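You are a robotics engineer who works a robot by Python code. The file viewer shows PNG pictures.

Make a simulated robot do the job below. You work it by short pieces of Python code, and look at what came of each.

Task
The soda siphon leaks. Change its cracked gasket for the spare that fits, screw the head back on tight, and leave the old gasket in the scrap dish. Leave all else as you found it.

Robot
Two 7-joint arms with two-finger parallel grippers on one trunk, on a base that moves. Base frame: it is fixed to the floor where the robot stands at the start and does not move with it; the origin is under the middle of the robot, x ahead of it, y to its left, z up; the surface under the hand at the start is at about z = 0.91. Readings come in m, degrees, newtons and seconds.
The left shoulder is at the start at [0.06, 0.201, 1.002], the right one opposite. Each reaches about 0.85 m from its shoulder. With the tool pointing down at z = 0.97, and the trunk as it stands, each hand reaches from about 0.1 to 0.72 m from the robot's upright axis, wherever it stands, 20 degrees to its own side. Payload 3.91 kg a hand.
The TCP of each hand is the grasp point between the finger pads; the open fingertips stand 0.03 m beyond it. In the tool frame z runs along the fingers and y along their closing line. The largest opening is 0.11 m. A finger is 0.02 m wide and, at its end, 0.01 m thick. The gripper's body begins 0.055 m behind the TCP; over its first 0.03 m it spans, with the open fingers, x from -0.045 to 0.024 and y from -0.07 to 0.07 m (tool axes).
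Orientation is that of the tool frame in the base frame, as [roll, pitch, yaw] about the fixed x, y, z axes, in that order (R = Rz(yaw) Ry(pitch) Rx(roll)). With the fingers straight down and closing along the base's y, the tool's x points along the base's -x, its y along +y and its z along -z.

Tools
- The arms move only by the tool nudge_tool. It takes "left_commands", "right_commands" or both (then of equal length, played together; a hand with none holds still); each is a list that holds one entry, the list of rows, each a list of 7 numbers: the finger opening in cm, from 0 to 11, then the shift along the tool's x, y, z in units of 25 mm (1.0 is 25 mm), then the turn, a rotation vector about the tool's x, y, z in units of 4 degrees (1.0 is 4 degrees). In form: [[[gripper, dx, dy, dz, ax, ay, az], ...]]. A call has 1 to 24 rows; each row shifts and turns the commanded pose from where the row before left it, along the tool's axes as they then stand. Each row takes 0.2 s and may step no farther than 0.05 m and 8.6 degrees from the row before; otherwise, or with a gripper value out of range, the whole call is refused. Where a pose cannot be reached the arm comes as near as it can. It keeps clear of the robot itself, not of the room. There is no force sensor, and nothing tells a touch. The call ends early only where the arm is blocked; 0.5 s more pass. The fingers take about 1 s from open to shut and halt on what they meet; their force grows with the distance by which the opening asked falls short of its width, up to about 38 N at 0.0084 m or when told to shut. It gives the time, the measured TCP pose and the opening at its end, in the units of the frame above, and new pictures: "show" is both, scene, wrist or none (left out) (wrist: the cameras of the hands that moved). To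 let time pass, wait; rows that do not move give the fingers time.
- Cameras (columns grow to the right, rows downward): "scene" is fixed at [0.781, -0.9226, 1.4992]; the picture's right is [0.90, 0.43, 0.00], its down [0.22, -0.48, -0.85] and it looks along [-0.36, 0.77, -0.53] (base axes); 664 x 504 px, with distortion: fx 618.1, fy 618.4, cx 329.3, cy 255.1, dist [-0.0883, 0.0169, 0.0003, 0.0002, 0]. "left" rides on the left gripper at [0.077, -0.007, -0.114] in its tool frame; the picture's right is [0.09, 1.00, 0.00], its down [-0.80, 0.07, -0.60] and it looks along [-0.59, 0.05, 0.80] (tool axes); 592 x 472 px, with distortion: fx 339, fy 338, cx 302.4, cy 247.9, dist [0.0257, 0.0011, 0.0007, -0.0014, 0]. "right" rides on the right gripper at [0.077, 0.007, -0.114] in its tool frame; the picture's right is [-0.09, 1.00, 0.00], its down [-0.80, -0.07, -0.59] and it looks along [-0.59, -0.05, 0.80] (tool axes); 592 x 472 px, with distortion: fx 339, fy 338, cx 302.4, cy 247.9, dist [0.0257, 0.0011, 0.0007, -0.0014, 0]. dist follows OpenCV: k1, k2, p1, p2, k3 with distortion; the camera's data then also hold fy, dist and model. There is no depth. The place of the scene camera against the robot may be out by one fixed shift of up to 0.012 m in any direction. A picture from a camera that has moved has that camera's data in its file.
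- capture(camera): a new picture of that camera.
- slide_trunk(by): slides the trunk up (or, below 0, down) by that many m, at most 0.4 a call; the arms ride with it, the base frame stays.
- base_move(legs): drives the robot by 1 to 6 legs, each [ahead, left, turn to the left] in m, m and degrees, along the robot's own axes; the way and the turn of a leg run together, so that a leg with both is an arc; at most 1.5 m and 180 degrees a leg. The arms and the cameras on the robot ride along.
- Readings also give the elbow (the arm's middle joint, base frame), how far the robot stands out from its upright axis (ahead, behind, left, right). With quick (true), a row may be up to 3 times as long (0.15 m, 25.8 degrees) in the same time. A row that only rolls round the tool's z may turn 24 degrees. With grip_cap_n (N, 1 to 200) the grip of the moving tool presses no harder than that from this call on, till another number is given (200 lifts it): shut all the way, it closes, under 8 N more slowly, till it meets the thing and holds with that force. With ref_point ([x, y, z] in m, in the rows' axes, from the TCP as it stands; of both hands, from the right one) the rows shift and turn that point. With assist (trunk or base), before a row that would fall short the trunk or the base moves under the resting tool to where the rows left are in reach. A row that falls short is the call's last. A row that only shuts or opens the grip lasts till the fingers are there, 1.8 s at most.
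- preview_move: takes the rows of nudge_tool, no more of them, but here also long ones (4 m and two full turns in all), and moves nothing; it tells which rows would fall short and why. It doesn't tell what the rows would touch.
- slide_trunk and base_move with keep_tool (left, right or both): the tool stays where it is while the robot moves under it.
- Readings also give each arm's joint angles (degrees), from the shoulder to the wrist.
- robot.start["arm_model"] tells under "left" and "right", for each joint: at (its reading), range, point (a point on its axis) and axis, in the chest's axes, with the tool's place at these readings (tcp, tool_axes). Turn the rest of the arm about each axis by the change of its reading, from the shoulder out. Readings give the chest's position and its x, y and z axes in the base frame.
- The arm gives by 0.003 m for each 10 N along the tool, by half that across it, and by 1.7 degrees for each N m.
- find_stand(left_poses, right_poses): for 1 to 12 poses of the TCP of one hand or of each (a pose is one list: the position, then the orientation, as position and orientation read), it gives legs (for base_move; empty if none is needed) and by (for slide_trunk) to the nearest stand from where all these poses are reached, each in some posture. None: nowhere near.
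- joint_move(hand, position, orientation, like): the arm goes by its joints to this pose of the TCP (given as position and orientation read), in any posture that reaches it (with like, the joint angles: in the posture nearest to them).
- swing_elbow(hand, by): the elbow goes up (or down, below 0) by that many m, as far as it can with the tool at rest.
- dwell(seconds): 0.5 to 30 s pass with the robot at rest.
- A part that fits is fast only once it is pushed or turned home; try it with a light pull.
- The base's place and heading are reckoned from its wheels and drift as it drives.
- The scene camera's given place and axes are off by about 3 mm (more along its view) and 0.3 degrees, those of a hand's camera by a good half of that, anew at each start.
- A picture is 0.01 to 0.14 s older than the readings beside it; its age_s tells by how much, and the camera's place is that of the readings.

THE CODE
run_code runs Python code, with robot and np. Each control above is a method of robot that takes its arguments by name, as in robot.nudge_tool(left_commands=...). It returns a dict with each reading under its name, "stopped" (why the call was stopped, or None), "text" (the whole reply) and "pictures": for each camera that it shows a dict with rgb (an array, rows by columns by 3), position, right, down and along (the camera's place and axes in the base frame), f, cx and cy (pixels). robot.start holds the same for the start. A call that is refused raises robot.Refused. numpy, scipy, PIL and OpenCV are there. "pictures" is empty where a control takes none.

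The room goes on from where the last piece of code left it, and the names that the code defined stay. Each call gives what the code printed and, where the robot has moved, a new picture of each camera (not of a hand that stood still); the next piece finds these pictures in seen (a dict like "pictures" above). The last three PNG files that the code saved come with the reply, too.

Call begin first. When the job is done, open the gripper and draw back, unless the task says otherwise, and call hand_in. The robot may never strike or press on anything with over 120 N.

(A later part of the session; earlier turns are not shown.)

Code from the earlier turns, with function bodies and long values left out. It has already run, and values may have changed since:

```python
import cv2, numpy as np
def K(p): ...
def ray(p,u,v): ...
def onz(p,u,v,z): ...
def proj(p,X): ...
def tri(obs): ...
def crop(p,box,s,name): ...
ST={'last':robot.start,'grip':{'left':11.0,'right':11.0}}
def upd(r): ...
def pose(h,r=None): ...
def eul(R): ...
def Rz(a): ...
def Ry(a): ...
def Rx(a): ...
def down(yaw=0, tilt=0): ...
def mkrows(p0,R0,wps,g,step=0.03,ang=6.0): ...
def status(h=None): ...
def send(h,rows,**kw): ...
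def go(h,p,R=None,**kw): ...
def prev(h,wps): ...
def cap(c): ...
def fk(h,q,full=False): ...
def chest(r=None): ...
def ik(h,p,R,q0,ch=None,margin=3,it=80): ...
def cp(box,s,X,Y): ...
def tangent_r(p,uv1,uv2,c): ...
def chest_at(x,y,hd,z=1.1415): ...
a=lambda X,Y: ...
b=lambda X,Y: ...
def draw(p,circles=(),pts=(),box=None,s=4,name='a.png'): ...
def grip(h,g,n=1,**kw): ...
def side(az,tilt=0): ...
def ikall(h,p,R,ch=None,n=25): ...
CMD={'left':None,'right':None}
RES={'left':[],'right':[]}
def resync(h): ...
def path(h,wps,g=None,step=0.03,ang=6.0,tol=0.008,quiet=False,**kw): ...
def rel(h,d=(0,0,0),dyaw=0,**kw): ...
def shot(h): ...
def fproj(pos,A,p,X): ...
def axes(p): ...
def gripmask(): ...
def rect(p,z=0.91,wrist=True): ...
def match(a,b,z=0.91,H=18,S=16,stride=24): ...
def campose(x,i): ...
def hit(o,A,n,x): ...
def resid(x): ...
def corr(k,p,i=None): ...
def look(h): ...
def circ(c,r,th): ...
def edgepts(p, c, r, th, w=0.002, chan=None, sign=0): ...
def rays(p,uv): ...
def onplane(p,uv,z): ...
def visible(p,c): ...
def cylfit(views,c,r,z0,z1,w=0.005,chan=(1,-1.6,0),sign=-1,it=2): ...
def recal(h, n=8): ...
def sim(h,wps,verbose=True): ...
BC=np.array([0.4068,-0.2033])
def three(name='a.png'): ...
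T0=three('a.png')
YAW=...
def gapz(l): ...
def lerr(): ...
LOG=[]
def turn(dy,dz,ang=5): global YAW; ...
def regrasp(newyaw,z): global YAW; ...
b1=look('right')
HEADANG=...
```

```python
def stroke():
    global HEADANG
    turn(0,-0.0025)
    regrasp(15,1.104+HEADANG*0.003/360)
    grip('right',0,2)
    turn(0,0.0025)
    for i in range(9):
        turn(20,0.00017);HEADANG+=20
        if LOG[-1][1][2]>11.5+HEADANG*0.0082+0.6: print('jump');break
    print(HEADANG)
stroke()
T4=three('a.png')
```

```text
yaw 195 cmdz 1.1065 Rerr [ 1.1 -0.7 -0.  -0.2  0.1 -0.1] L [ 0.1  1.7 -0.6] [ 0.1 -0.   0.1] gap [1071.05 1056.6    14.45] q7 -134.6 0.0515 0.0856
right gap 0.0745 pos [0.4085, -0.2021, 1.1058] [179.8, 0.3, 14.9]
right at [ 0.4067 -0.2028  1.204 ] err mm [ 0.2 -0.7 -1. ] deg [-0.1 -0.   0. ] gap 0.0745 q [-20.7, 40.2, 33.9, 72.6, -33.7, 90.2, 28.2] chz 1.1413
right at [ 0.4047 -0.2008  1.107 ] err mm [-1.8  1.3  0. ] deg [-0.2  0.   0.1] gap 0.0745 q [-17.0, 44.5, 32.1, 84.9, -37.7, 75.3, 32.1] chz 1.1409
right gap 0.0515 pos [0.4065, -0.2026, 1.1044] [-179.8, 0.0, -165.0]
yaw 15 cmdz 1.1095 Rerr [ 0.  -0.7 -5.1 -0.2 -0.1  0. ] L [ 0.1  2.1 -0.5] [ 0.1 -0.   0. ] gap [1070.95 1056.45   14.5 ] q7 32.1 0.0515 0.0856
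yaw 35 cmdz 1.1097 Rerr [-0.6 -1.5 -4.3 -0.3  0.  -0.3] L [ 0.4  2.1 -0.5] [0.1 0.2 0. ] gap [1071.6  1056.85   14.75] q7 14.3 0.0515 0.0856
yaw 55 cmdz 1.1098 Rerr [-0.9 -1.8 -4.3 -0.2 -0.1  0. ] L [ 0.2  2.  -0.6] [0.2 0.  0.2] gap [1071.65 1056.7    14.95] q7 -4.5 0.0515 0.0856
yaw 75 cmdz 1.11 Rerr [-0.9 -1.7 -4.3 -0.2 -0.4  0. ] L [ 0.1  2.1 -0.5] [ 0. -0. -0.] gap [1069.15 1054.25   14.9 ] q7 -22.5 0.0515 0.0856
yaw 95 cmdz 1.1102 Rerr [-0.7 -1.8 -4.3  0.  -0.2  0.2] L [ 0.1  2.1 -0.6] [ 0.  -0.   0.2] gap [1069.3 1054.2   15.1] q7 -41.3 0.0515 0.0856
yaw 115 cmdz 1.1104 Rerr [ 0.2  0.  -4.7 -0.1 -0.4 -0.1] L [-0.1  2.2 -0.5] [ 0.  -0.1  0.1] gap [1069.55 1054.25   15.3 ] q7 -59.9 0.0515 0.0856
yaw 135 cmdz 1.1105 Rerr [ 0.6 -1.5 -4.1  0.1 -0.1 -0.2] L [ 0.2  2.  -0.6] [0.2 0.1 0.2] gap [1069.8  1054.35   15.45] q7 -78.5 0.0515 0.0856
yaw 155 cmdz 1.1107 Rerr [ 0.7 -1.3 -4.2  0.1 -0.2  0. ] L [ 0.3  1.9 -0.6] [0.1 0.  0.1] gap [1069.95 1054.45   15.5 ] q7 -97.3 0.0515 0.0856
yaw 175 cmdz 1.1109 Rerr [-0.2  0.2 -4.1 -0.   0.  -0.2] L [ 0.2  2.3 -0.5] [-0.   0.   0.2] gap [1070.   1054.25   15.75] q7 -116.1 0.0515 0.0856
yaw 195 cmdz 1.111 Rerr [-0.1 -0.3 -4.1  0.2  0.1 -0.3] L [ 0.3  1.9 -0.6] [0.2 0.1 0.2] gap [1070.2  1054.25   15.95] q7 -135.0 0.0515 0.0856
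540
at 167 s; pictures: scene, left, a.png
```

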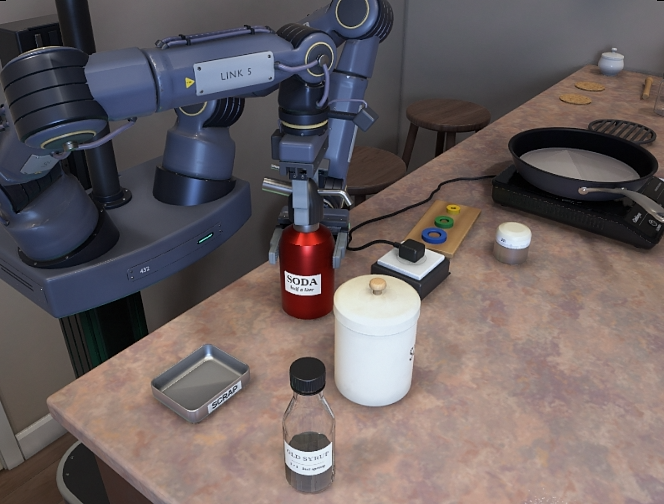

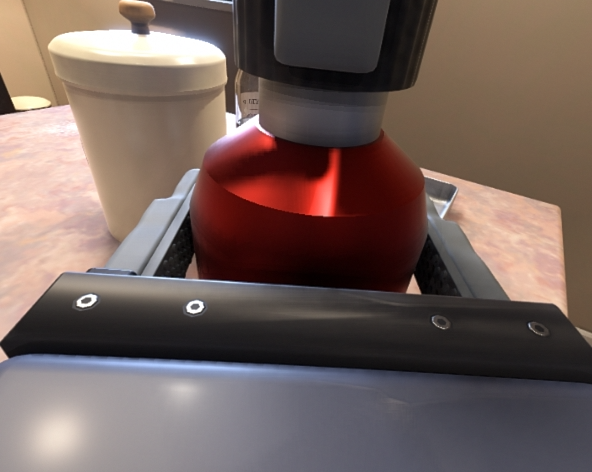

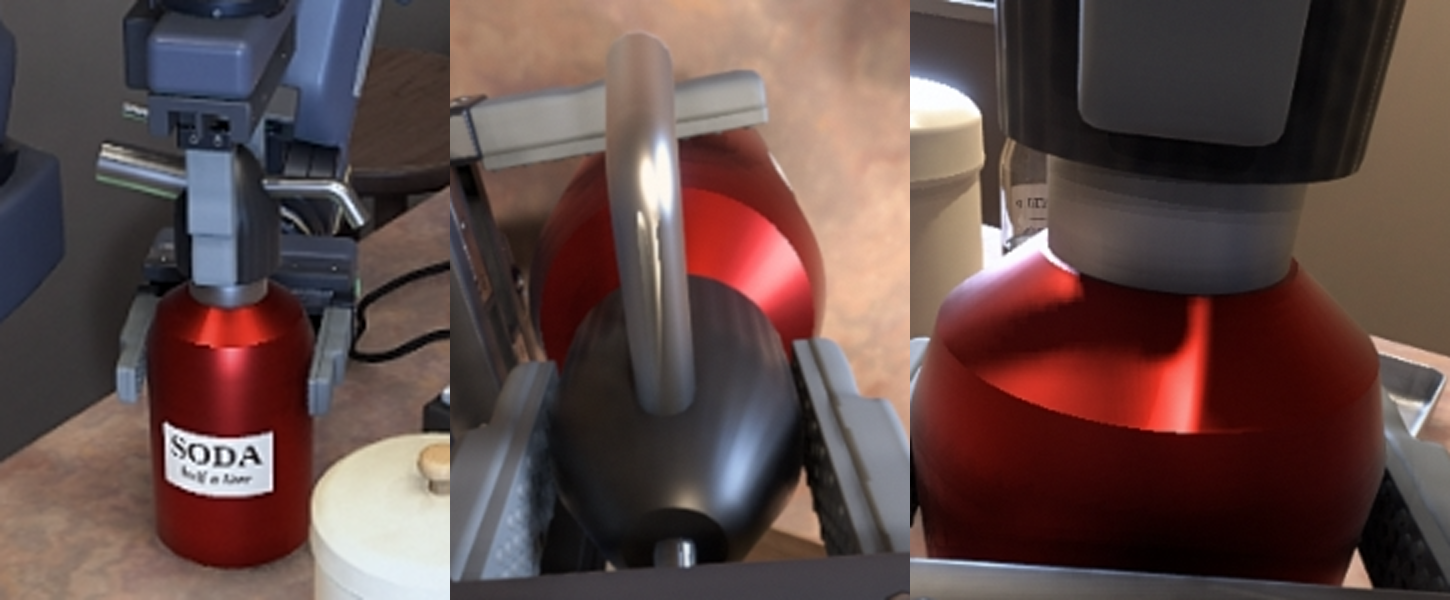

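```python
turn(20,0.00017);HEADANG+=20
def free(): return LOG[-1][1][2]>11.5+HEADANG*0.0082+0.6
print(HEADANG,free())
if not free():
    turn(0,-0.003)
    regrasp(35,1.104+HEADANG*0.003/360)
    grip('right',0,2)
    turn(0,0.0025)
    for i in range(9):
        turn(20,0.00017);HEADANG+=20
        if free(): print('jump');break
print(HEADANG)
T4=three('a.png')
```

```text
yaw 215 cmdz 1.1112 Rerr [-0.4 -0.1 -4.1  0.2  0.1  0.1] L [ 0.2  1.9 -0.6] [ 0.1 -0.   0.1] gap [1070.45 1054.25   16.2 ] q7 -154.1 0.0515 0.0856
560 False
yaw 215 cmdz 1.1082 Rerr [-0.5 -0.1 -1.2  0.2  0.1  0.2] L [ 0.1  1.9 -0.6] [ 0.1 -0.   0.1] gap [1070.45 1054.3    16.15] q7 -154.1 0.0515 0.0856
right gap 0.0746 pos [0.4077, -0.2023, 1.1052] [-179.8, 0.1, 35.2]
right at [ 0.4068 -0.2029  1.2029] err mm [ 0.3 -0.8 -2.1] deg [-0.1 -0.1 -0. ] gap 0.0746 q [-18.8, 40.9, 37.0, 72.9, -35.5, 90.6, 9.3] chz 1.1414
right at [ 0.4067 -0.2029  1.1054] err mm [ 0.2 -0.8 -3.3] deg [-0.1  0.   0. ] gap 0.0746 q [-15.1, 45.2, 34.8, 84.9, -39.5, 76.1, 13.1] chz 1.1419
right gap 0.0516 pos [0.406, -0.2033, 1.1059] [-180.0, -0.2, -144.9]
yaw 35 cmdz 1.1112 Rerr [-0.4 -1.1 -5.2 -0.2  0.1  0.1] L [ 0.3  2.  -0.6] [0.1 0.1 0.1] gap [1070.5 1054.3   16.2] q7 13.0 0.0516 0.0856
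yaw 55 cmdz 1.1113 Rerr [-0.3 -0.2 -6.1 -0.3  0.1 -0.2] L [ 0.5  2.3 -0.5] [-0.1  0.1  0.2] gap [1070.6 1054.3   16.3] q7 -5.1 0.0516 0.0856
yaw 75 cmdz 1.1115 Rerr [ 0.1 -0.3 -6.1 -0.2  0.1 -0.1] L [ 0.4  2.3 -0.5] [-0.1  0.1  0.1] gap [1070.7 1054.4   16.3] q7 -23.4 0.0516 0.0856
yaw 95 cmdz 1.1117 Rerr [ 0.  -0.2 -5.2 -0.3 -0.   0.1] L [ 0.3  2.4 -0.5] [-0.1  0.   0.1] gap [1072.7  1056.05   16.65] q7 -42.3 0.0516 0.0856
yaw 115 cmdz 1.1118 Rerr [ 0.5 -0.6 -5.2 -0.  -0.1 -0.1] L [ 0.3  2.1 -0.6] [0.1 0.  0.1] gap [1072.25 1055.35   16.9 ] q7 -60.4 0.0516 0.0856
yaw 135 cmdz 1.112 Rerr [ 1.4 -2.6 -6.4  0.1 -0.2 -0.1] L [ 0.1  2.2 -0.6] [ 0.1 -0.1  0.1] gap [1072.45 1055.25   17.2 ] q7 -78.8 0.0516 0.0856
yaw 155 cmdz 1.1122 Rerr [ 2.  -1.5 -6.3  0.  -0.1 -0.1] L [ 0.2  2.2 -0.6] [0.1 0.  0.1] gap [1072.6 1055.6   17. ] q7 -97.9 0.0516 0.0856
yaw 175 cmdz 1.1124 Rerr [ 1.6  1.2 -5.3  0.1 -0.2 -0.3] L [ 0.   2.2 -0.5] [ 0.1 -0.2  0.1] gap [1072.85 1055.55   17.3 ] q7 -116.1 0.0516 0.0856
yaw 195 cmdz 1.1125 Rerr [ 1.6  1.4 -5.2  0.1 -0.2  0.2] L [ 0.   2.1 -0.5] [ 0.1 -0.1  0. ] gap [1073.1  1055.25   17.85] q7 -135.7 0.0516 0.0856
yaw 215 cmdz 1.1127 Rerr [ 1.4  1.7 -5.3  0.1 -0.2 -0.1] L [ 0.   2.  -0.5] [ 0.1 -0.   0.1] gap [1073.25 1055.3    17.95] q7 -154.3 0.0516 0.0856
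740
at 191 s; pictures: scene, right, left, a.png
```

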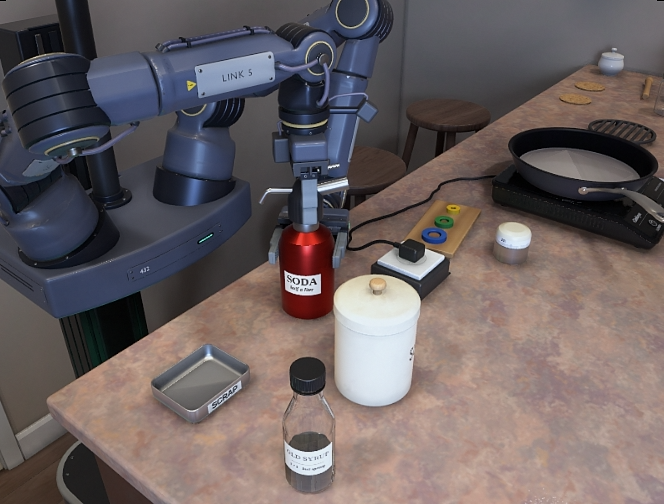

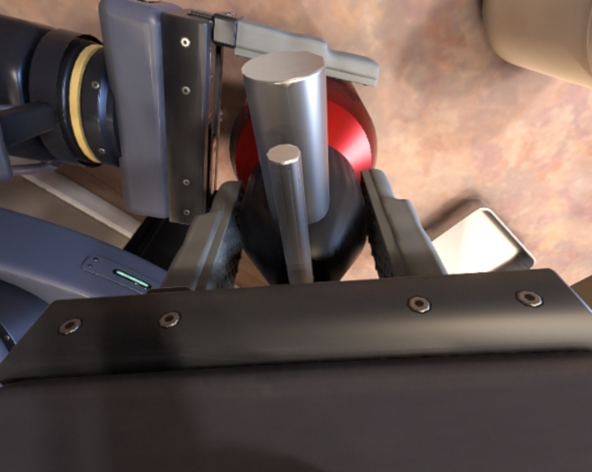

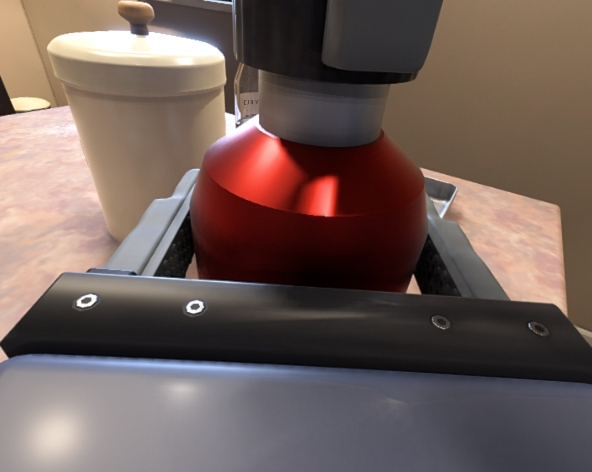

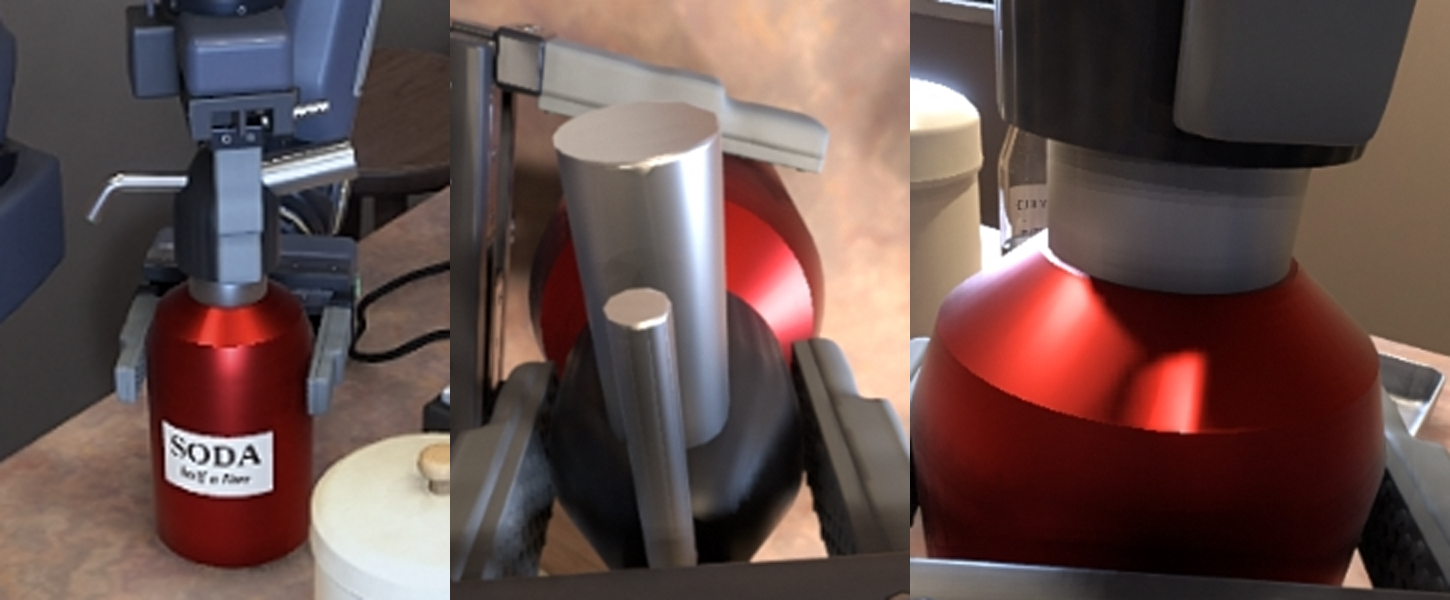

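```python
turn(0,0.003)
print(ST['last']['text'])
```

```text
time: 191.2
left_position: [0.4068, -0.2015, 1.0135]
left_orientation: [-134.9, -89.7, -117.1]
left_finger_gap: 0.0856
left_joint angles: [13.7, 53.7, 2.1, 125.2, 110.0, 70.8, -10.5]
left_elbow: [0.358, 0.1041, 1.3077]
right_position: [0.4078, -0.2006, 1.1075]
right_orientation: [180.0, -0.3, 34.8]
right_finger_gap: 0.0516
right_joint angles: [-0.5, 58.9, 65.8, 84.6, -61.1, 91.4, -154.3]
right_elbow: [0.2499, -0.4751, 1.3047]
right joints allow a turn about the tool's z of: [360.0, -20.0]
trunk travel left (down, up): [-0.585, 0.005]
robot x, y, heading: [-0.034, -0.1447, -12.7]
stands out: [0.524, 0.287, 0.4, 0.322]
chest position: [-0.0297, -0.1449, 1.1391]
chest axes: [[0.9746, -0.2238, -0.0025], [0.2238, 0.9746, -0.0006], [0.0026, 0.0, 1.0]]
Traceback (most recent call last):
  File "code39", line 18, in turn
    YAW+=dy;rel('right',(0,0,dz),dy,ang=ang,quiet=True);l=look('left');g=gapz(l);e=RES['right'][-1]
            ~~~^^^^^^^^^^^^^^^^^^^^^^^^^^^^^^^^^^^^^^^^
  File "code24", line 20, in rel
    p,R=CMD[h];return go(h,p+np.array(d),Rz(dyaw)@R,**kw)
                      ~~^^^^^^^^^^^^^^^^^^^^^^^^^^^^^^^^^
  File "code3", line 51, in go
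    def go(h,p,R=None,**kw): return path(h,[(p,R)],**kw)
                                    ~~~~^^^^^^^^^^^^^^^^
  File "code24", line 16, in path
    print(r['text']);CMD[h]=None; raise RuntimeError('fell short')
                                  ^^^^^^^^^^^^^^^^^^^^^^^^^^^^^^^^
RuntimeError: fell short
at 191 s; pictures: scene
```

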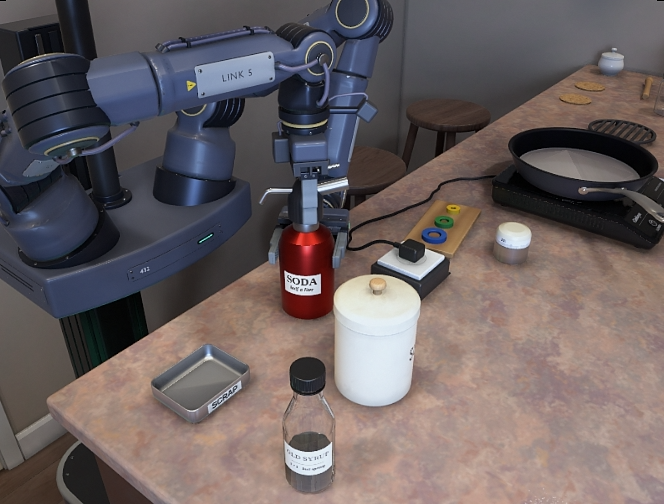

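```python
l=look('left');print(gapz(l))
r=upd(robot.dwell(seconds=1.0));status()
l=look('left');print(gapz(l))
```

```text
[1073.3  1055.35   17.95]
left pos [ 0.4069 -0.2024  1.0137] ori [-122.5, -89.8, -129.5] gap 0.0856 q [13.7, 53.8, 2.1, 125.2, 110.0, 70.9, -10.5] elb [0.3614, 0.1049, 1.3062]
right pos [ 0.4077 -0.201   1.1075] ori [180.0, -0.2, 34.8] gap 0.0516 q [-0.5, 58.9, 65.8, 84.7, -61.1, 91.4, -154.2] elb [0.2497, -0.475, 1.3041]
t 192.2 base [-0.034, -0.1447, -12.7] chest [-0.0296, -0.1451, 1.1392]
[1075.  1057.3   17.7]
at 192 s; pictures: scene, left
```

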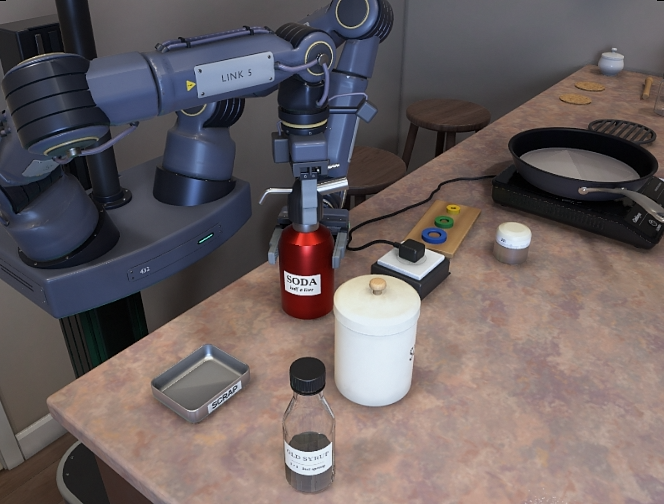

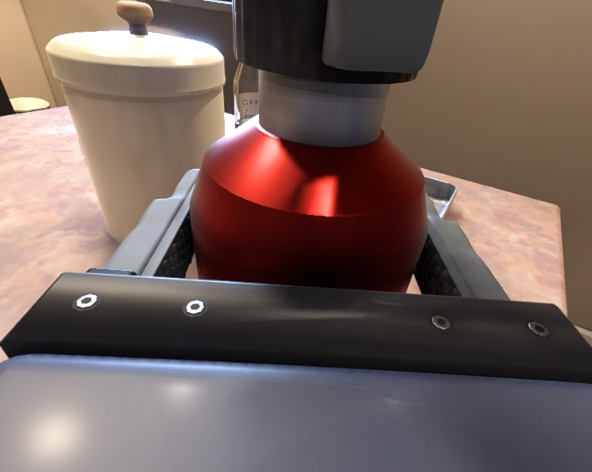

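```python
resync('right');CMD['right']=(np.array([0.4065,-0.2021,CMD['right'][0][2]]),down(YAW))
turn(0,0.005);status()
```

```text
yaw 215 cmdz 1.1125 Rerr [ 0.7 -0.7 -2.4  0.  -0.2 -0.2] L [-0.7  0.2  2.3] [ 0.  -0.1  0. ] gap [1077.  1059.4   17.6] q7 -154.4 0.0516 0.0856
left pos [ 0.4061 -0.2031  1.0163] ori [-95.5, -89.9, -156.5] gap 0.0856 q [13.5, 53.4, 2.2, 125.3, 110.1, 70.8, -10.3] elb [0.3577, 0.1054, 1.3076]
right pos [ 0.4072 -0.2028  1.1101] ori [179.9, -0.2, 34.8] gap 0.0516 q [-0.7, 58.7, 65.8, 84.4, -60.9, 91.7, -154.4] elb [0.2503, -0.4727, 1.3041]
t 192.9 base [-0.034, -0.1447, -12.7] chest [-0.0296, -0.1451, 1.1392]
at 193 s; pictures: scene, left
```

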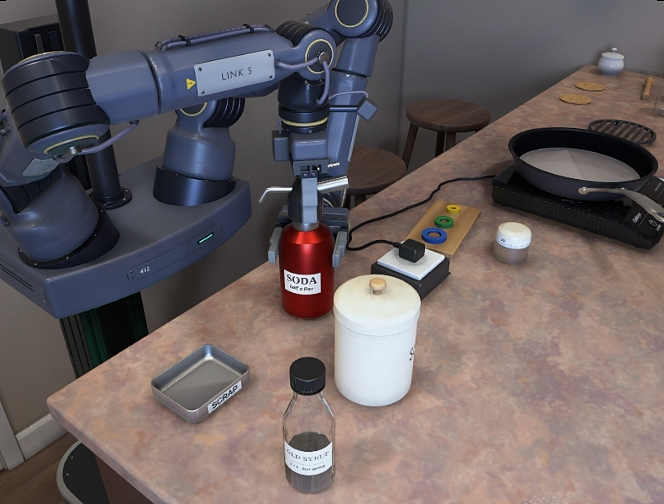

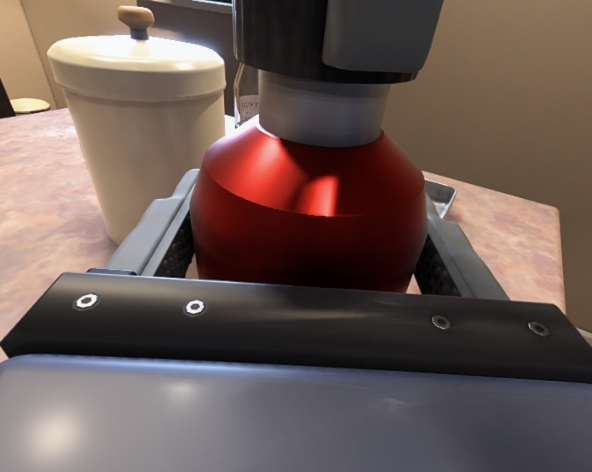

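```python
turn(0,-0.005);turn(0,-0.002)
grip('right',7.5);print(CMD['right'][0])
resync('right');CMD['right']=(CMD['right'][0],down(YAW));RES['right']=[]
go('right',[0.4065,-0.2021,1.15],down(YAW))
regrasp(35,1.104+HEADANG*0.003/360)
```

```text
yaw 215 cmdz 1.1075 Rerr [ 0.2 -0.8 -0.4  0.2 -0.2 -0.2] L [-0.2 -0.5  0.1] [ 0.2 -0.2  0.1] gap [1075.2  1057.55   17.65] q7 -154.3 0.0516 0.0856
yaw 215 cmdz 1.1055 Rerr [ 0.  -0.4  1.7  0.1 -0.3 -0.2] L [-0.8  1.  -1.8] [ 0.2 -0.3 -0.1] gap [1074.45 1056.9    17.55] q7 -154.2 0.0516 0.0856
right gap 0.0745 pos [0.4056, -0.2024, 1.1101] [179.9, -0.1, 34.8]
[ 0.4065 -0.2021  1.1055]
right at [ 0.4079 -0.2031  1.1491] err mm [ 1.4 -1.  -0.9] deg [ 0.1 -0.   0.1] gap 0.0745 q [-2.5, 56.6, 67.7, 79.9, -58.7, 96.6, -156.2] chz 1.1395
right gap 0.0745 pos [0.408, -0.2032, 1.149] [-179.9, -0.1, 35.0]
right at [ 0.4064 -0.2025  1.2019] err mm [-0.1 -0.4 -3.1] deg [0.  0.3 0.1] gap 0.0745 q [-19.6, 40.7, 35.8, 72.6, -34.6, 90.6, 8.7] chz 1.1397
right at [ 0.408  -0.2027  1.1082] err mm [ 1.5 -0.6 -2. ] deg [-0.   0.4  0.3] gap 0.0745 q [-15.9, 45.0, 33.7, 83.9, -38.4, 76.5, 11.9] chz 1.1397
at 204 s; pictures: scene, right, left
```

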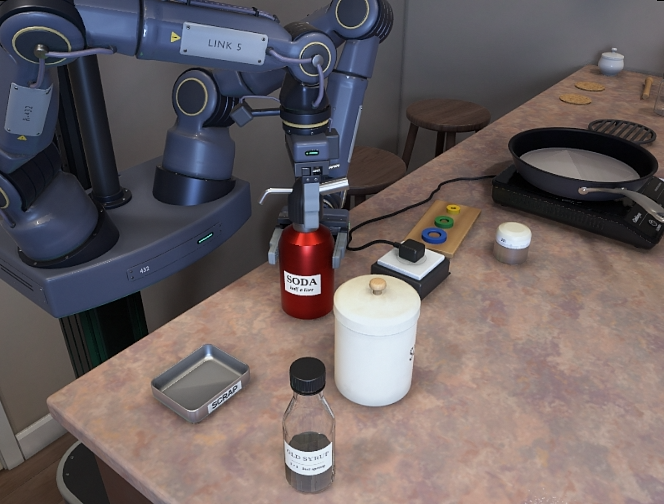

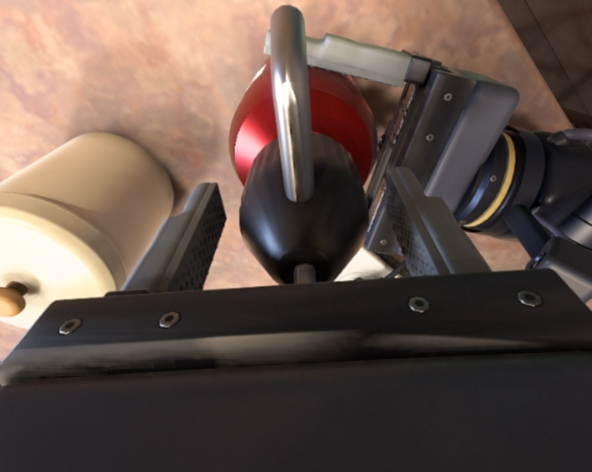

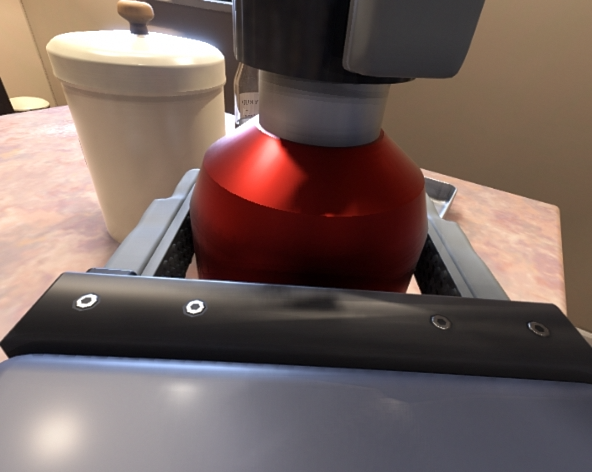

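```python
rel('right',(-0.0007,0.0003,0.001),quiet=True)
grip('right',0,2)
turn(0,0.003)
for i in range(9):
    turn(20,0.00017);HEADANG+=20
    if free(): print('jump');break
print(HEADANG)
T4=three('a.png')
```

```text
right gap 0.0514 pos [0.4081, -0.2025, 1.1081] [179.8, 0.2, -145.0]
yaw 35 cmdz 1.1142 Rerr [ 2.5 -0.8 -6.1  0.3 -0.   0. ] L [-0.3  1.  -1.9] [ 0.1  0.1 -0.1] gap [1074.5 1056.9   17.6] q7 12.3 0.0514 0.0856
yaw 55 cmdz 1.1143 Rerr [ 2.7  0.  -6.   0.2 -0.1 -0. ] L [-0.7  1.9 -0.4] [-0.1 -0.2 -0. ] gap [1075.4  1057.25   18.15] q7 -5.4 0.0514 0.0856
yaw 75 cmdz 1.1145 Rerr [ 2.7 -0.4 -6.2  0.1 -0.   0. ] L [-0.5  1.4 -0.5] [-0.1 -0.1  0.1] gap [1075.6  1056.65   18.95] q7 -24.2 0.0514 0.0856
jump
780
at 209 s; pictures: scene, right, left, a.png
```

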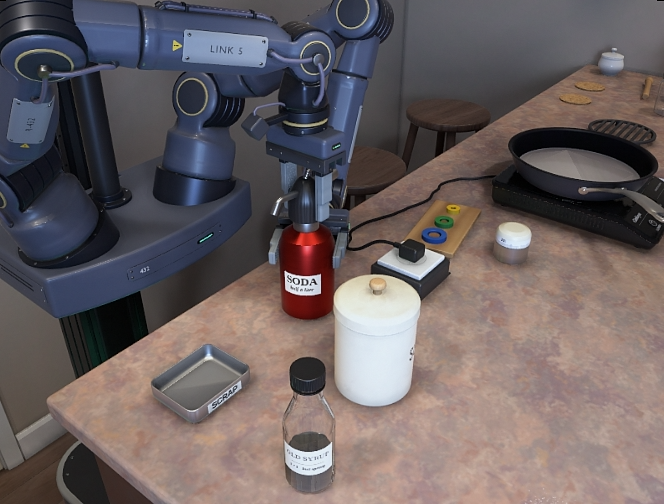

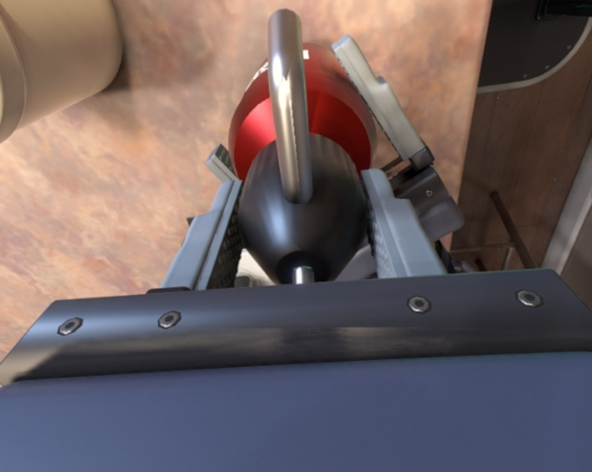

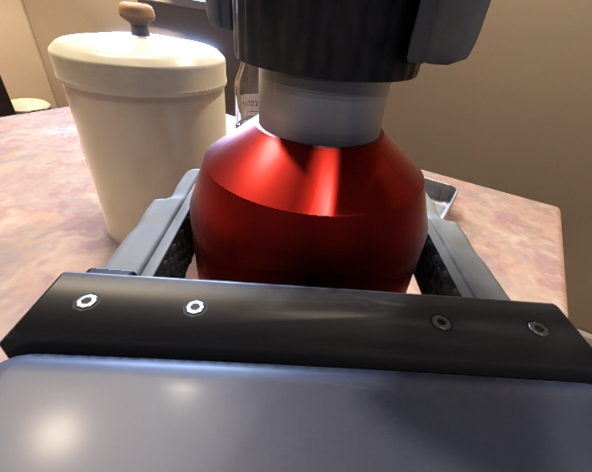

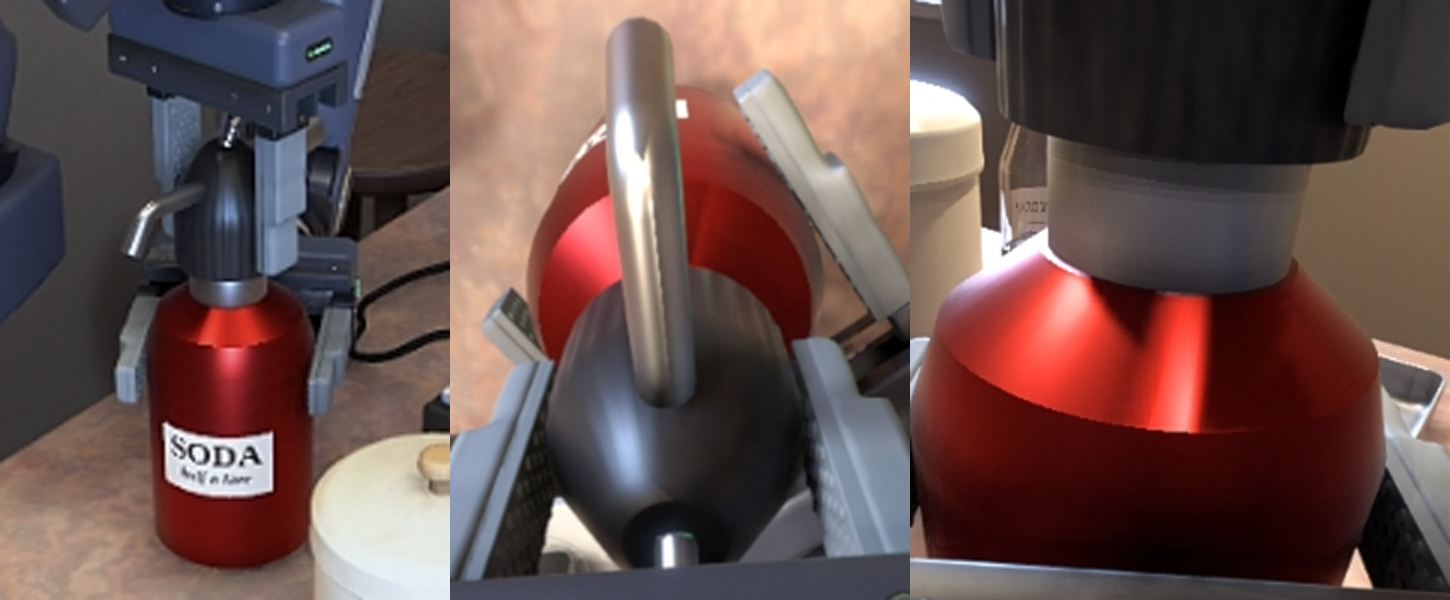

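```python
REFL=T0[1]
_gapz=gapz
def gapz(l):
    p=dict(REFL);p['rgb']=l['rgb'];g=_gapz(p);return np.round([g[0],g[1],g[0]-1056.75],2)
print([ (y,float(gapz(l)[2])) for y,g,l in LOG[-22:]])
for i in range(7):
    turn(20,0.00017);HEADANG+=20
    if free(): print('jump');break
print(HEADANG)
T4=three('a.png')
```

```text
[(135, 15.45), (155, 15.65), (175, 15.85), (195, 16.05), (215, 16.2), (215, 16.2), (35, 16.25), (55, 16.4), (75, 16.4), (95, 16.7), (115, 16.85), (135, 17.05), (155, 17.25), (175, 17.45), (195, 17.65), (215, 17.75), (215, 17.8), (215, 17.8), (215, 17.8), (35, 17.8), (55, 18.0), (75, 18.15)]
yaw 95 cmdz 1.1147 Rerr [ 2.3  0.1 -6.  -0.   0.1  0. ] L [-0.6  2.  -0.3] [ 0.1 -0.1  0. ] gap [1072.5  1056.2    15.75] q7 -42.7 0.0514 0.0856
yaw 115 cmdz 1.1148 Rerr [ 0.7  0.3 -5.   0.   0.2  0. ] L [ 1.5  1.2 -1. ] [0.  0.  0.1] gap [1072.65 1056.85   15.9 ] q7 -61.0 0.0514 0.0856
yaw 135 cmdz 1.115 Rerr [ 0.3 -0.1 -5.3  0.1  0.2 -0.1] L [ 1.4  1.1 -1.2] [0.1 0.1 0.2] gap [1075.15 1056.8    18.4 ] q7 -79.3 0.0514 0.0856
yaw 155 cmdz 1.1152 Rerr [ 0.5  0.8 -6.2 -0.1  0.4  0.1] L [0.7 0.4 0. ] [0.2 0.1 0.2] gap [1073.   1056.2    16.25] q7 -98.3 0.0514 0.0856
yaw 175 cmdz 1.1154 Rerr [ 0.9 -0.1 -5.9 -0.3  0.1 -0.2] L [ 0.   1.3 -0.3] [-0.1  0.   0. ] gap [1073.2  1056.2    16.45] q7 -116.5 0.0514 0.0856
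yaw 195 cmdz 1.1155 Rerr [ 0.7 -1.1 -6.  -0.2  0.  -0.1] L [ 0.1  1.1 -0.3] [0.1 0.1 0.1] gap [1075.9  1056.8    19.15] q7 -135.7 0.0514 0.0856
yaw 215 cmdz 1.1157 Rerr [ 0.6 -1.3 -5.9 -0.3  0.   0.1] L [-0.1  1.1 -0.1] [-0.1  0.1  0.2] gap [1073.55 1056.8    16.8 ] q7 -154.4 0.0514 0.0856
920
at 217 s; pictures: scene, right, left, a.png
```

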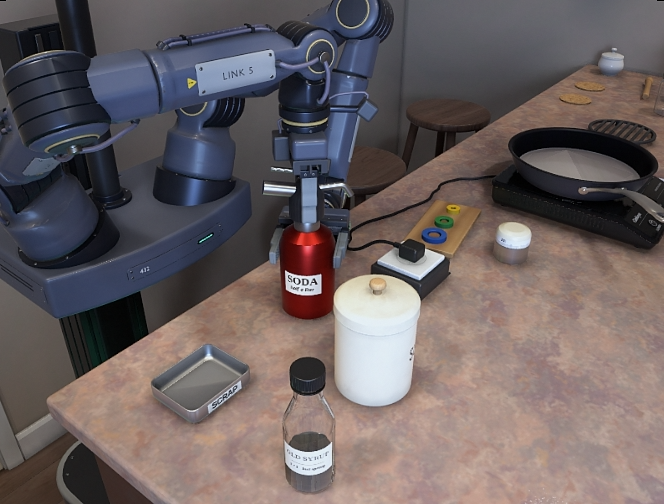

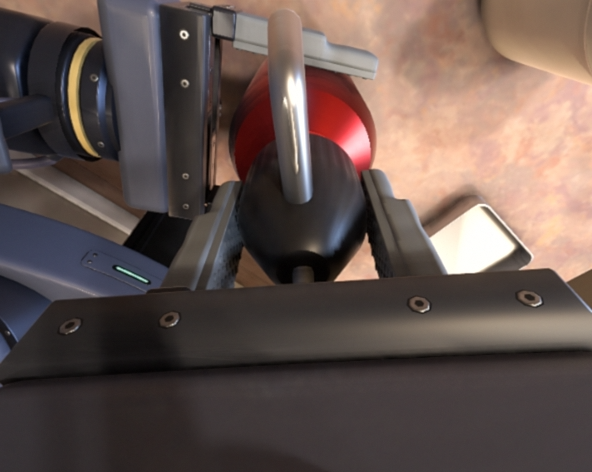

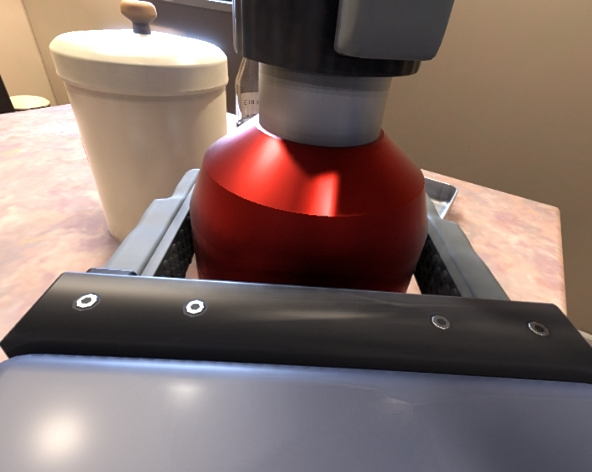

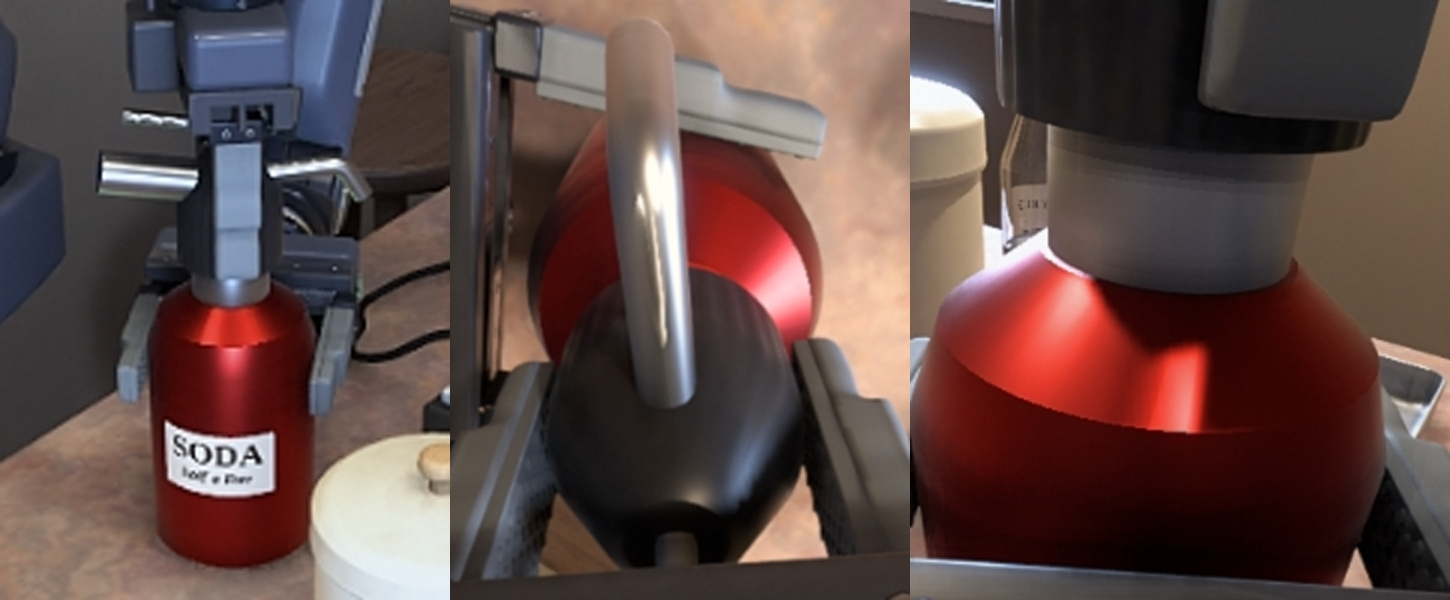

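```python
def gapz(l):
    p=dict(REFL);p['rgb']=np.log(l['rgb'].astype(np.float32)+8);g=_gapz(p);return np.round([g[0],g[1],g[0]-1056.75],2)
print(gapz(T0[1]),[ (y,float(gapz(l)[2])) for y,g,l in LOG[-14:]])
turn(0,-0.003)
grip('right',7.5);print(CMD['right'][0])
p,R=CMD['right'];CMD['right']=(p+[0.001,0,-0.002],R)
go('right',[0.407,-0.2023,1.15],down(YAW))
regrasp(35,1.104+HEADANG*0.003/360)
```

```text
[1068.25 1056.7    11.5 ] [(215, 17.8), (215, 17.85), (215, 17.85), (215, 17.85), (35, 17.85), (55, 18.0), (75, 18.2), (95, 18.35), (115, 18.5), (135, 18.65), (155, 18.8), (175, 19.0), (195, 19.2), (215, 19.35)]
yaw 215 cmdz 1.1127 Rerr [ 0.7 -1.1 -3.  -0.3  0.   0.1] L [-0.1  1.2 -0.2] [-0.1  0.1  0.1] gap [1076.1  1056.7    19.35] q7 -154.5 0.0514 0.0856
right gap 0.0745 pos [0.4073, -0.2005, 1.1104] [-179.8, 0.2, 35.1]
[ 0.4058 -0.2018  1.1127]
right at [ 0.407  -0.2044  1.1491] err mm [ 0.  -2.1 -0.9] deg [ 0.1  0.3 -0. ] gap 0.0745 q [-2.7, 56.0, 66.7, 80.0, -57.7, 95.9, -156.7] chz 1.14
right gap 0.0745 pos [0.4071, -0.2045, 1.1488] [-179.7, 0.2, 35.0]
right at [ 0.4082 -0.2024  1.2031] err mm [ 1.2 -0.1 -1.9] deg [-0.   0.2  0.1] gap 0.0745 q [-20.1, 40.6, 35.0, 72.3, -34.3, 90.6, 8.3] chz 1.14
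right at [ 0.4081 -0.2041  1.1114] err mm [ 1.1 -1.8 -0.3] deg [-0.1  0.1  0.1] gap 0.0745 q [-16.1, 44.4, 33.4, 84.1, -38.1, 76.5, 11.9] chz 1.1402
at 227 s; pictures: scene, right, left
```

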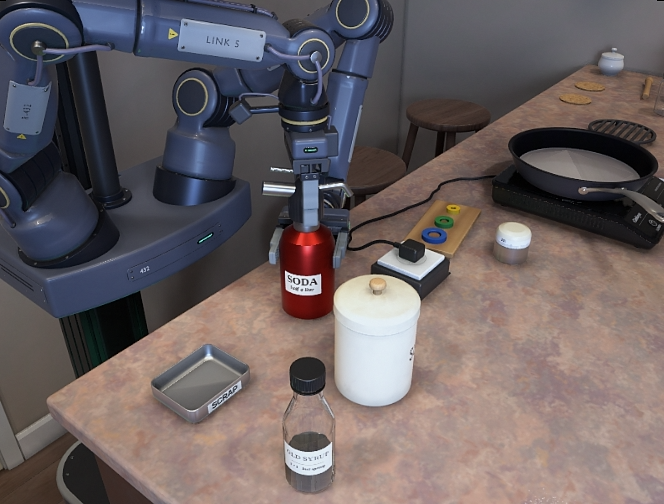

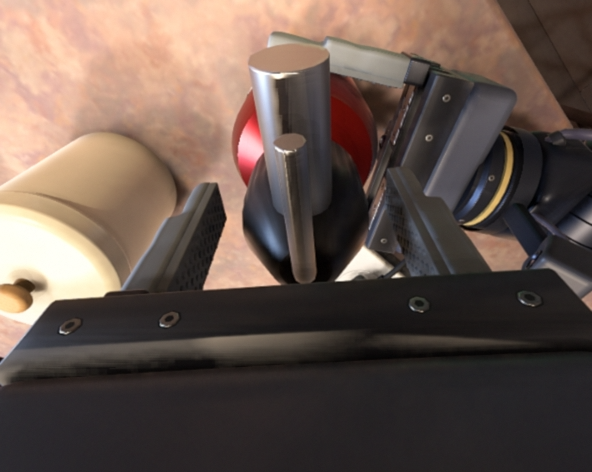

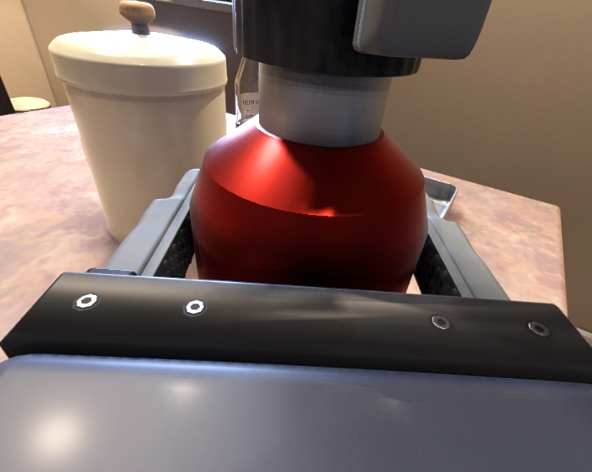

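```python
def free(): return LOG[-1][1][2]>11.5+HEADANG*0.00853+0.5
rel('right',(-0.0007,0.0011,0.0),quiet=True)
grip('right',0,2)
turn(0,0.0035)
for i in range(9):
    turn(20,0.00017);HEADANG+=20
    if free(): print('jump');break
print(HEADANG)
T4=three('a.png')
```

```text
right gap 0.0517 pos [0.4068, -0.2018, 1.1104] [-179.9, 0.0, -145.0]
yaw 35 cmdz 1.1152 Rerr [ 0.8 -0.5 -4.8 -0.1  0.   0. ] L [ 1.1  0.9 -0.3] [ 0.  -0.1  0.1] gap [1076.05 1056.7    19.3 ] q7 12.2 0.0517 0.0856
yaw 55 cmdz 1.1153 Rerr [-0.4 -1.1 -3.5 -0.1 -0.2 -0.3] L [ 0.6  0.7 -0.2] [ 0.1 -0.3  0.2] gap [1075.95 1056.75   19.2 ] q7 -5.9 0.0517 0.0856
yaw 75 cmdz 1.1155 Rerr [ 2.2 -1.  -4.4 -0.1  0.1  0.1] L [ 1.3  0.4 -0.4] [0.3 0.  0.2] gap [1076.1  1056.25   19.35] q7 -24.3 0.0517 0.0856
yaw 95 cmdz 1.1157 Rerr [ 1.1 -0.3 -4.1 -0.3 -0.  -0.1] L [ 1.2  1.  -0.2] [-0.  -0.1  0.3] gap [1076.3  1056.2    19.55] q7 -42.6 0.0517 0.0856
yaw 115 cmdz 1.1158 Rerr [ 0.8 -1.3 -4.7 -0.1  0.  -0.3] L [ 1.5  0.6 -0.1] [0.1 0.1 0.1] gap [1076.55 1056.2    19.8 ] q7 -60.7 0.0517 0.0856
yaw 135 cmdz 1.116 Rerr [ 0.2 -1.5 -3.9 -0.1 -0.2  0.1] L [ 1.1  1.  -0.4] [ 0.1 -0.1  0.1] gap [1076.75 1056.55   20.  ] q7 -79.7 0.0517 0.0856
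yaw 155 cmdz 1.1162 Rerr [ 0.2 -1.3 -3.7 -0.4 -0.   0.1] L [ 1.1  1.1 -0.2] [-0.   0.   0.3] gap [1077.05 1056.15   20.3 ] q7 -98.1 0.0517 0.0856
yaw 175 cmdz 1.1164 Rerr [ 0.5 -2.1 -4.  -0.2  0.1 -0.3] L [ 1.4  0.7 -0.4] [0.2 0.1 0.2] gap [1076.9  1056.05   20.15] q7 -116.9 0.0517 0.0856
yaw 195 cmdz 1.1165 Rerr [-0.2  0.5 -4.5 -0.2  0.  -0.1] L [ 1.3  1.2 -0.2] [-0.1  0.   0.1] gap [1077.05 1056.65   20.3 ] q7 -135.9 0.0517 0.0856
yaw 215 cmdz 1.1167 Rerr [-0.8 -0.9 -2.6 -0.  -0.1  0.2] L [ 1.3  0.8 -0.4] [0.3 0.1 0.1] gap [1076.6  1056.5    19.85] q7 -155.0 0.0517 0.0856
1100
at 239 s; pictures: scene, right, left, a.png
```

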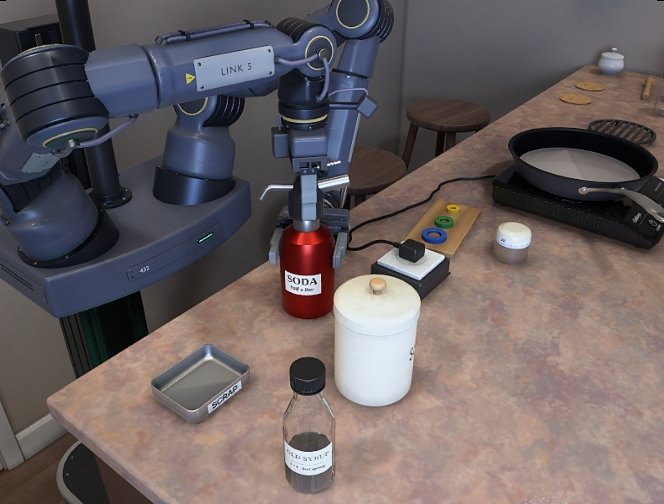

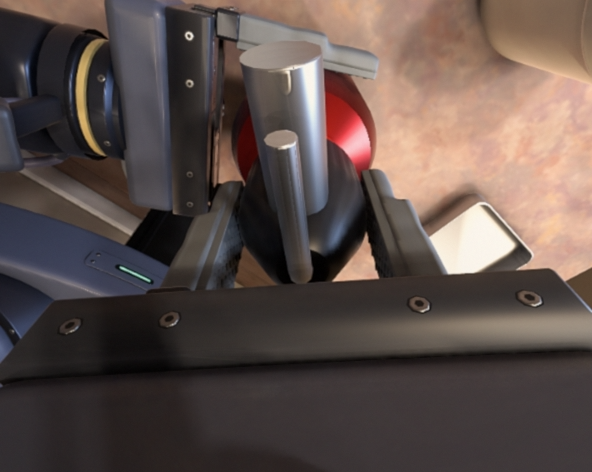

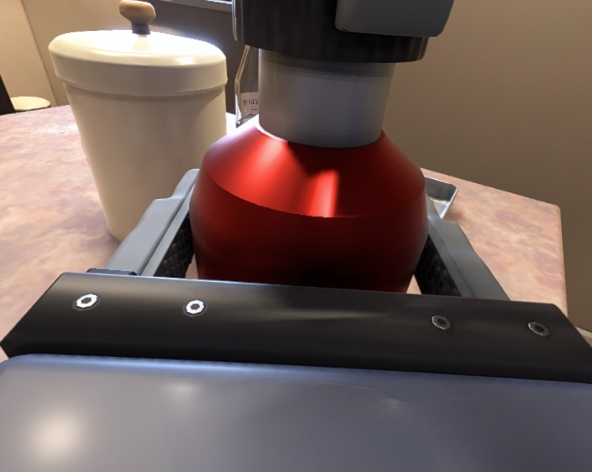

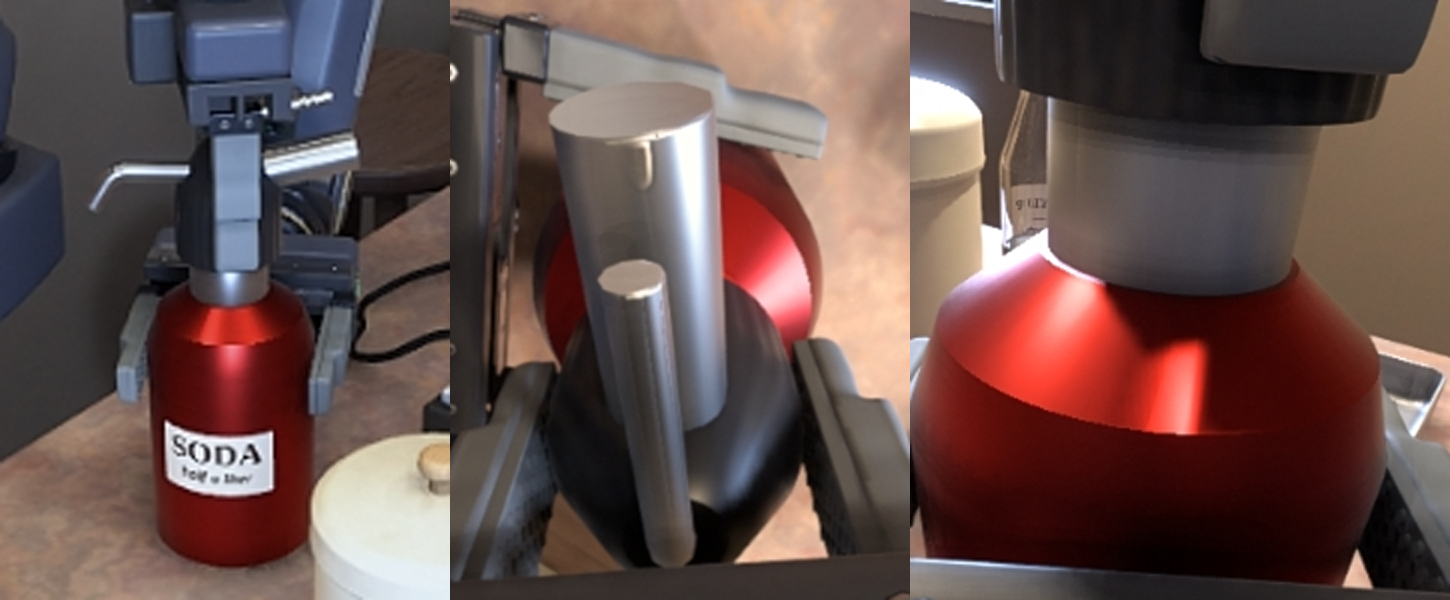

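```python
REL=(CMD['right'][0].copy(),YAW);RELPIC=T4
turn(0,0.004);turn(0,0.004)
T5=three('a.png')
```

```text
yaw 215 cmdz 1.1207 Rerr [-1.9  0.2 -2.8 -0.1 -0.1  0.1] L [ 1.3  0.8 -0.4] [0.2 0.1 0.2] gap [1080.1  1056.5    23.35] q7 -154.9 0.0517 0.0856
yaw 215 cmdz 1.1247 Rerr [-0.7  0.8 -3.3 -0.1 -0.1  0.1] L [ 1.3  0.8 -0.4] [0.2 0.1 0.1] gap [1084.85 1056.4    28.1 ] q7 -155.1 0.0517 0.0856
at 240 s; pictures: scene, right, a.png
```

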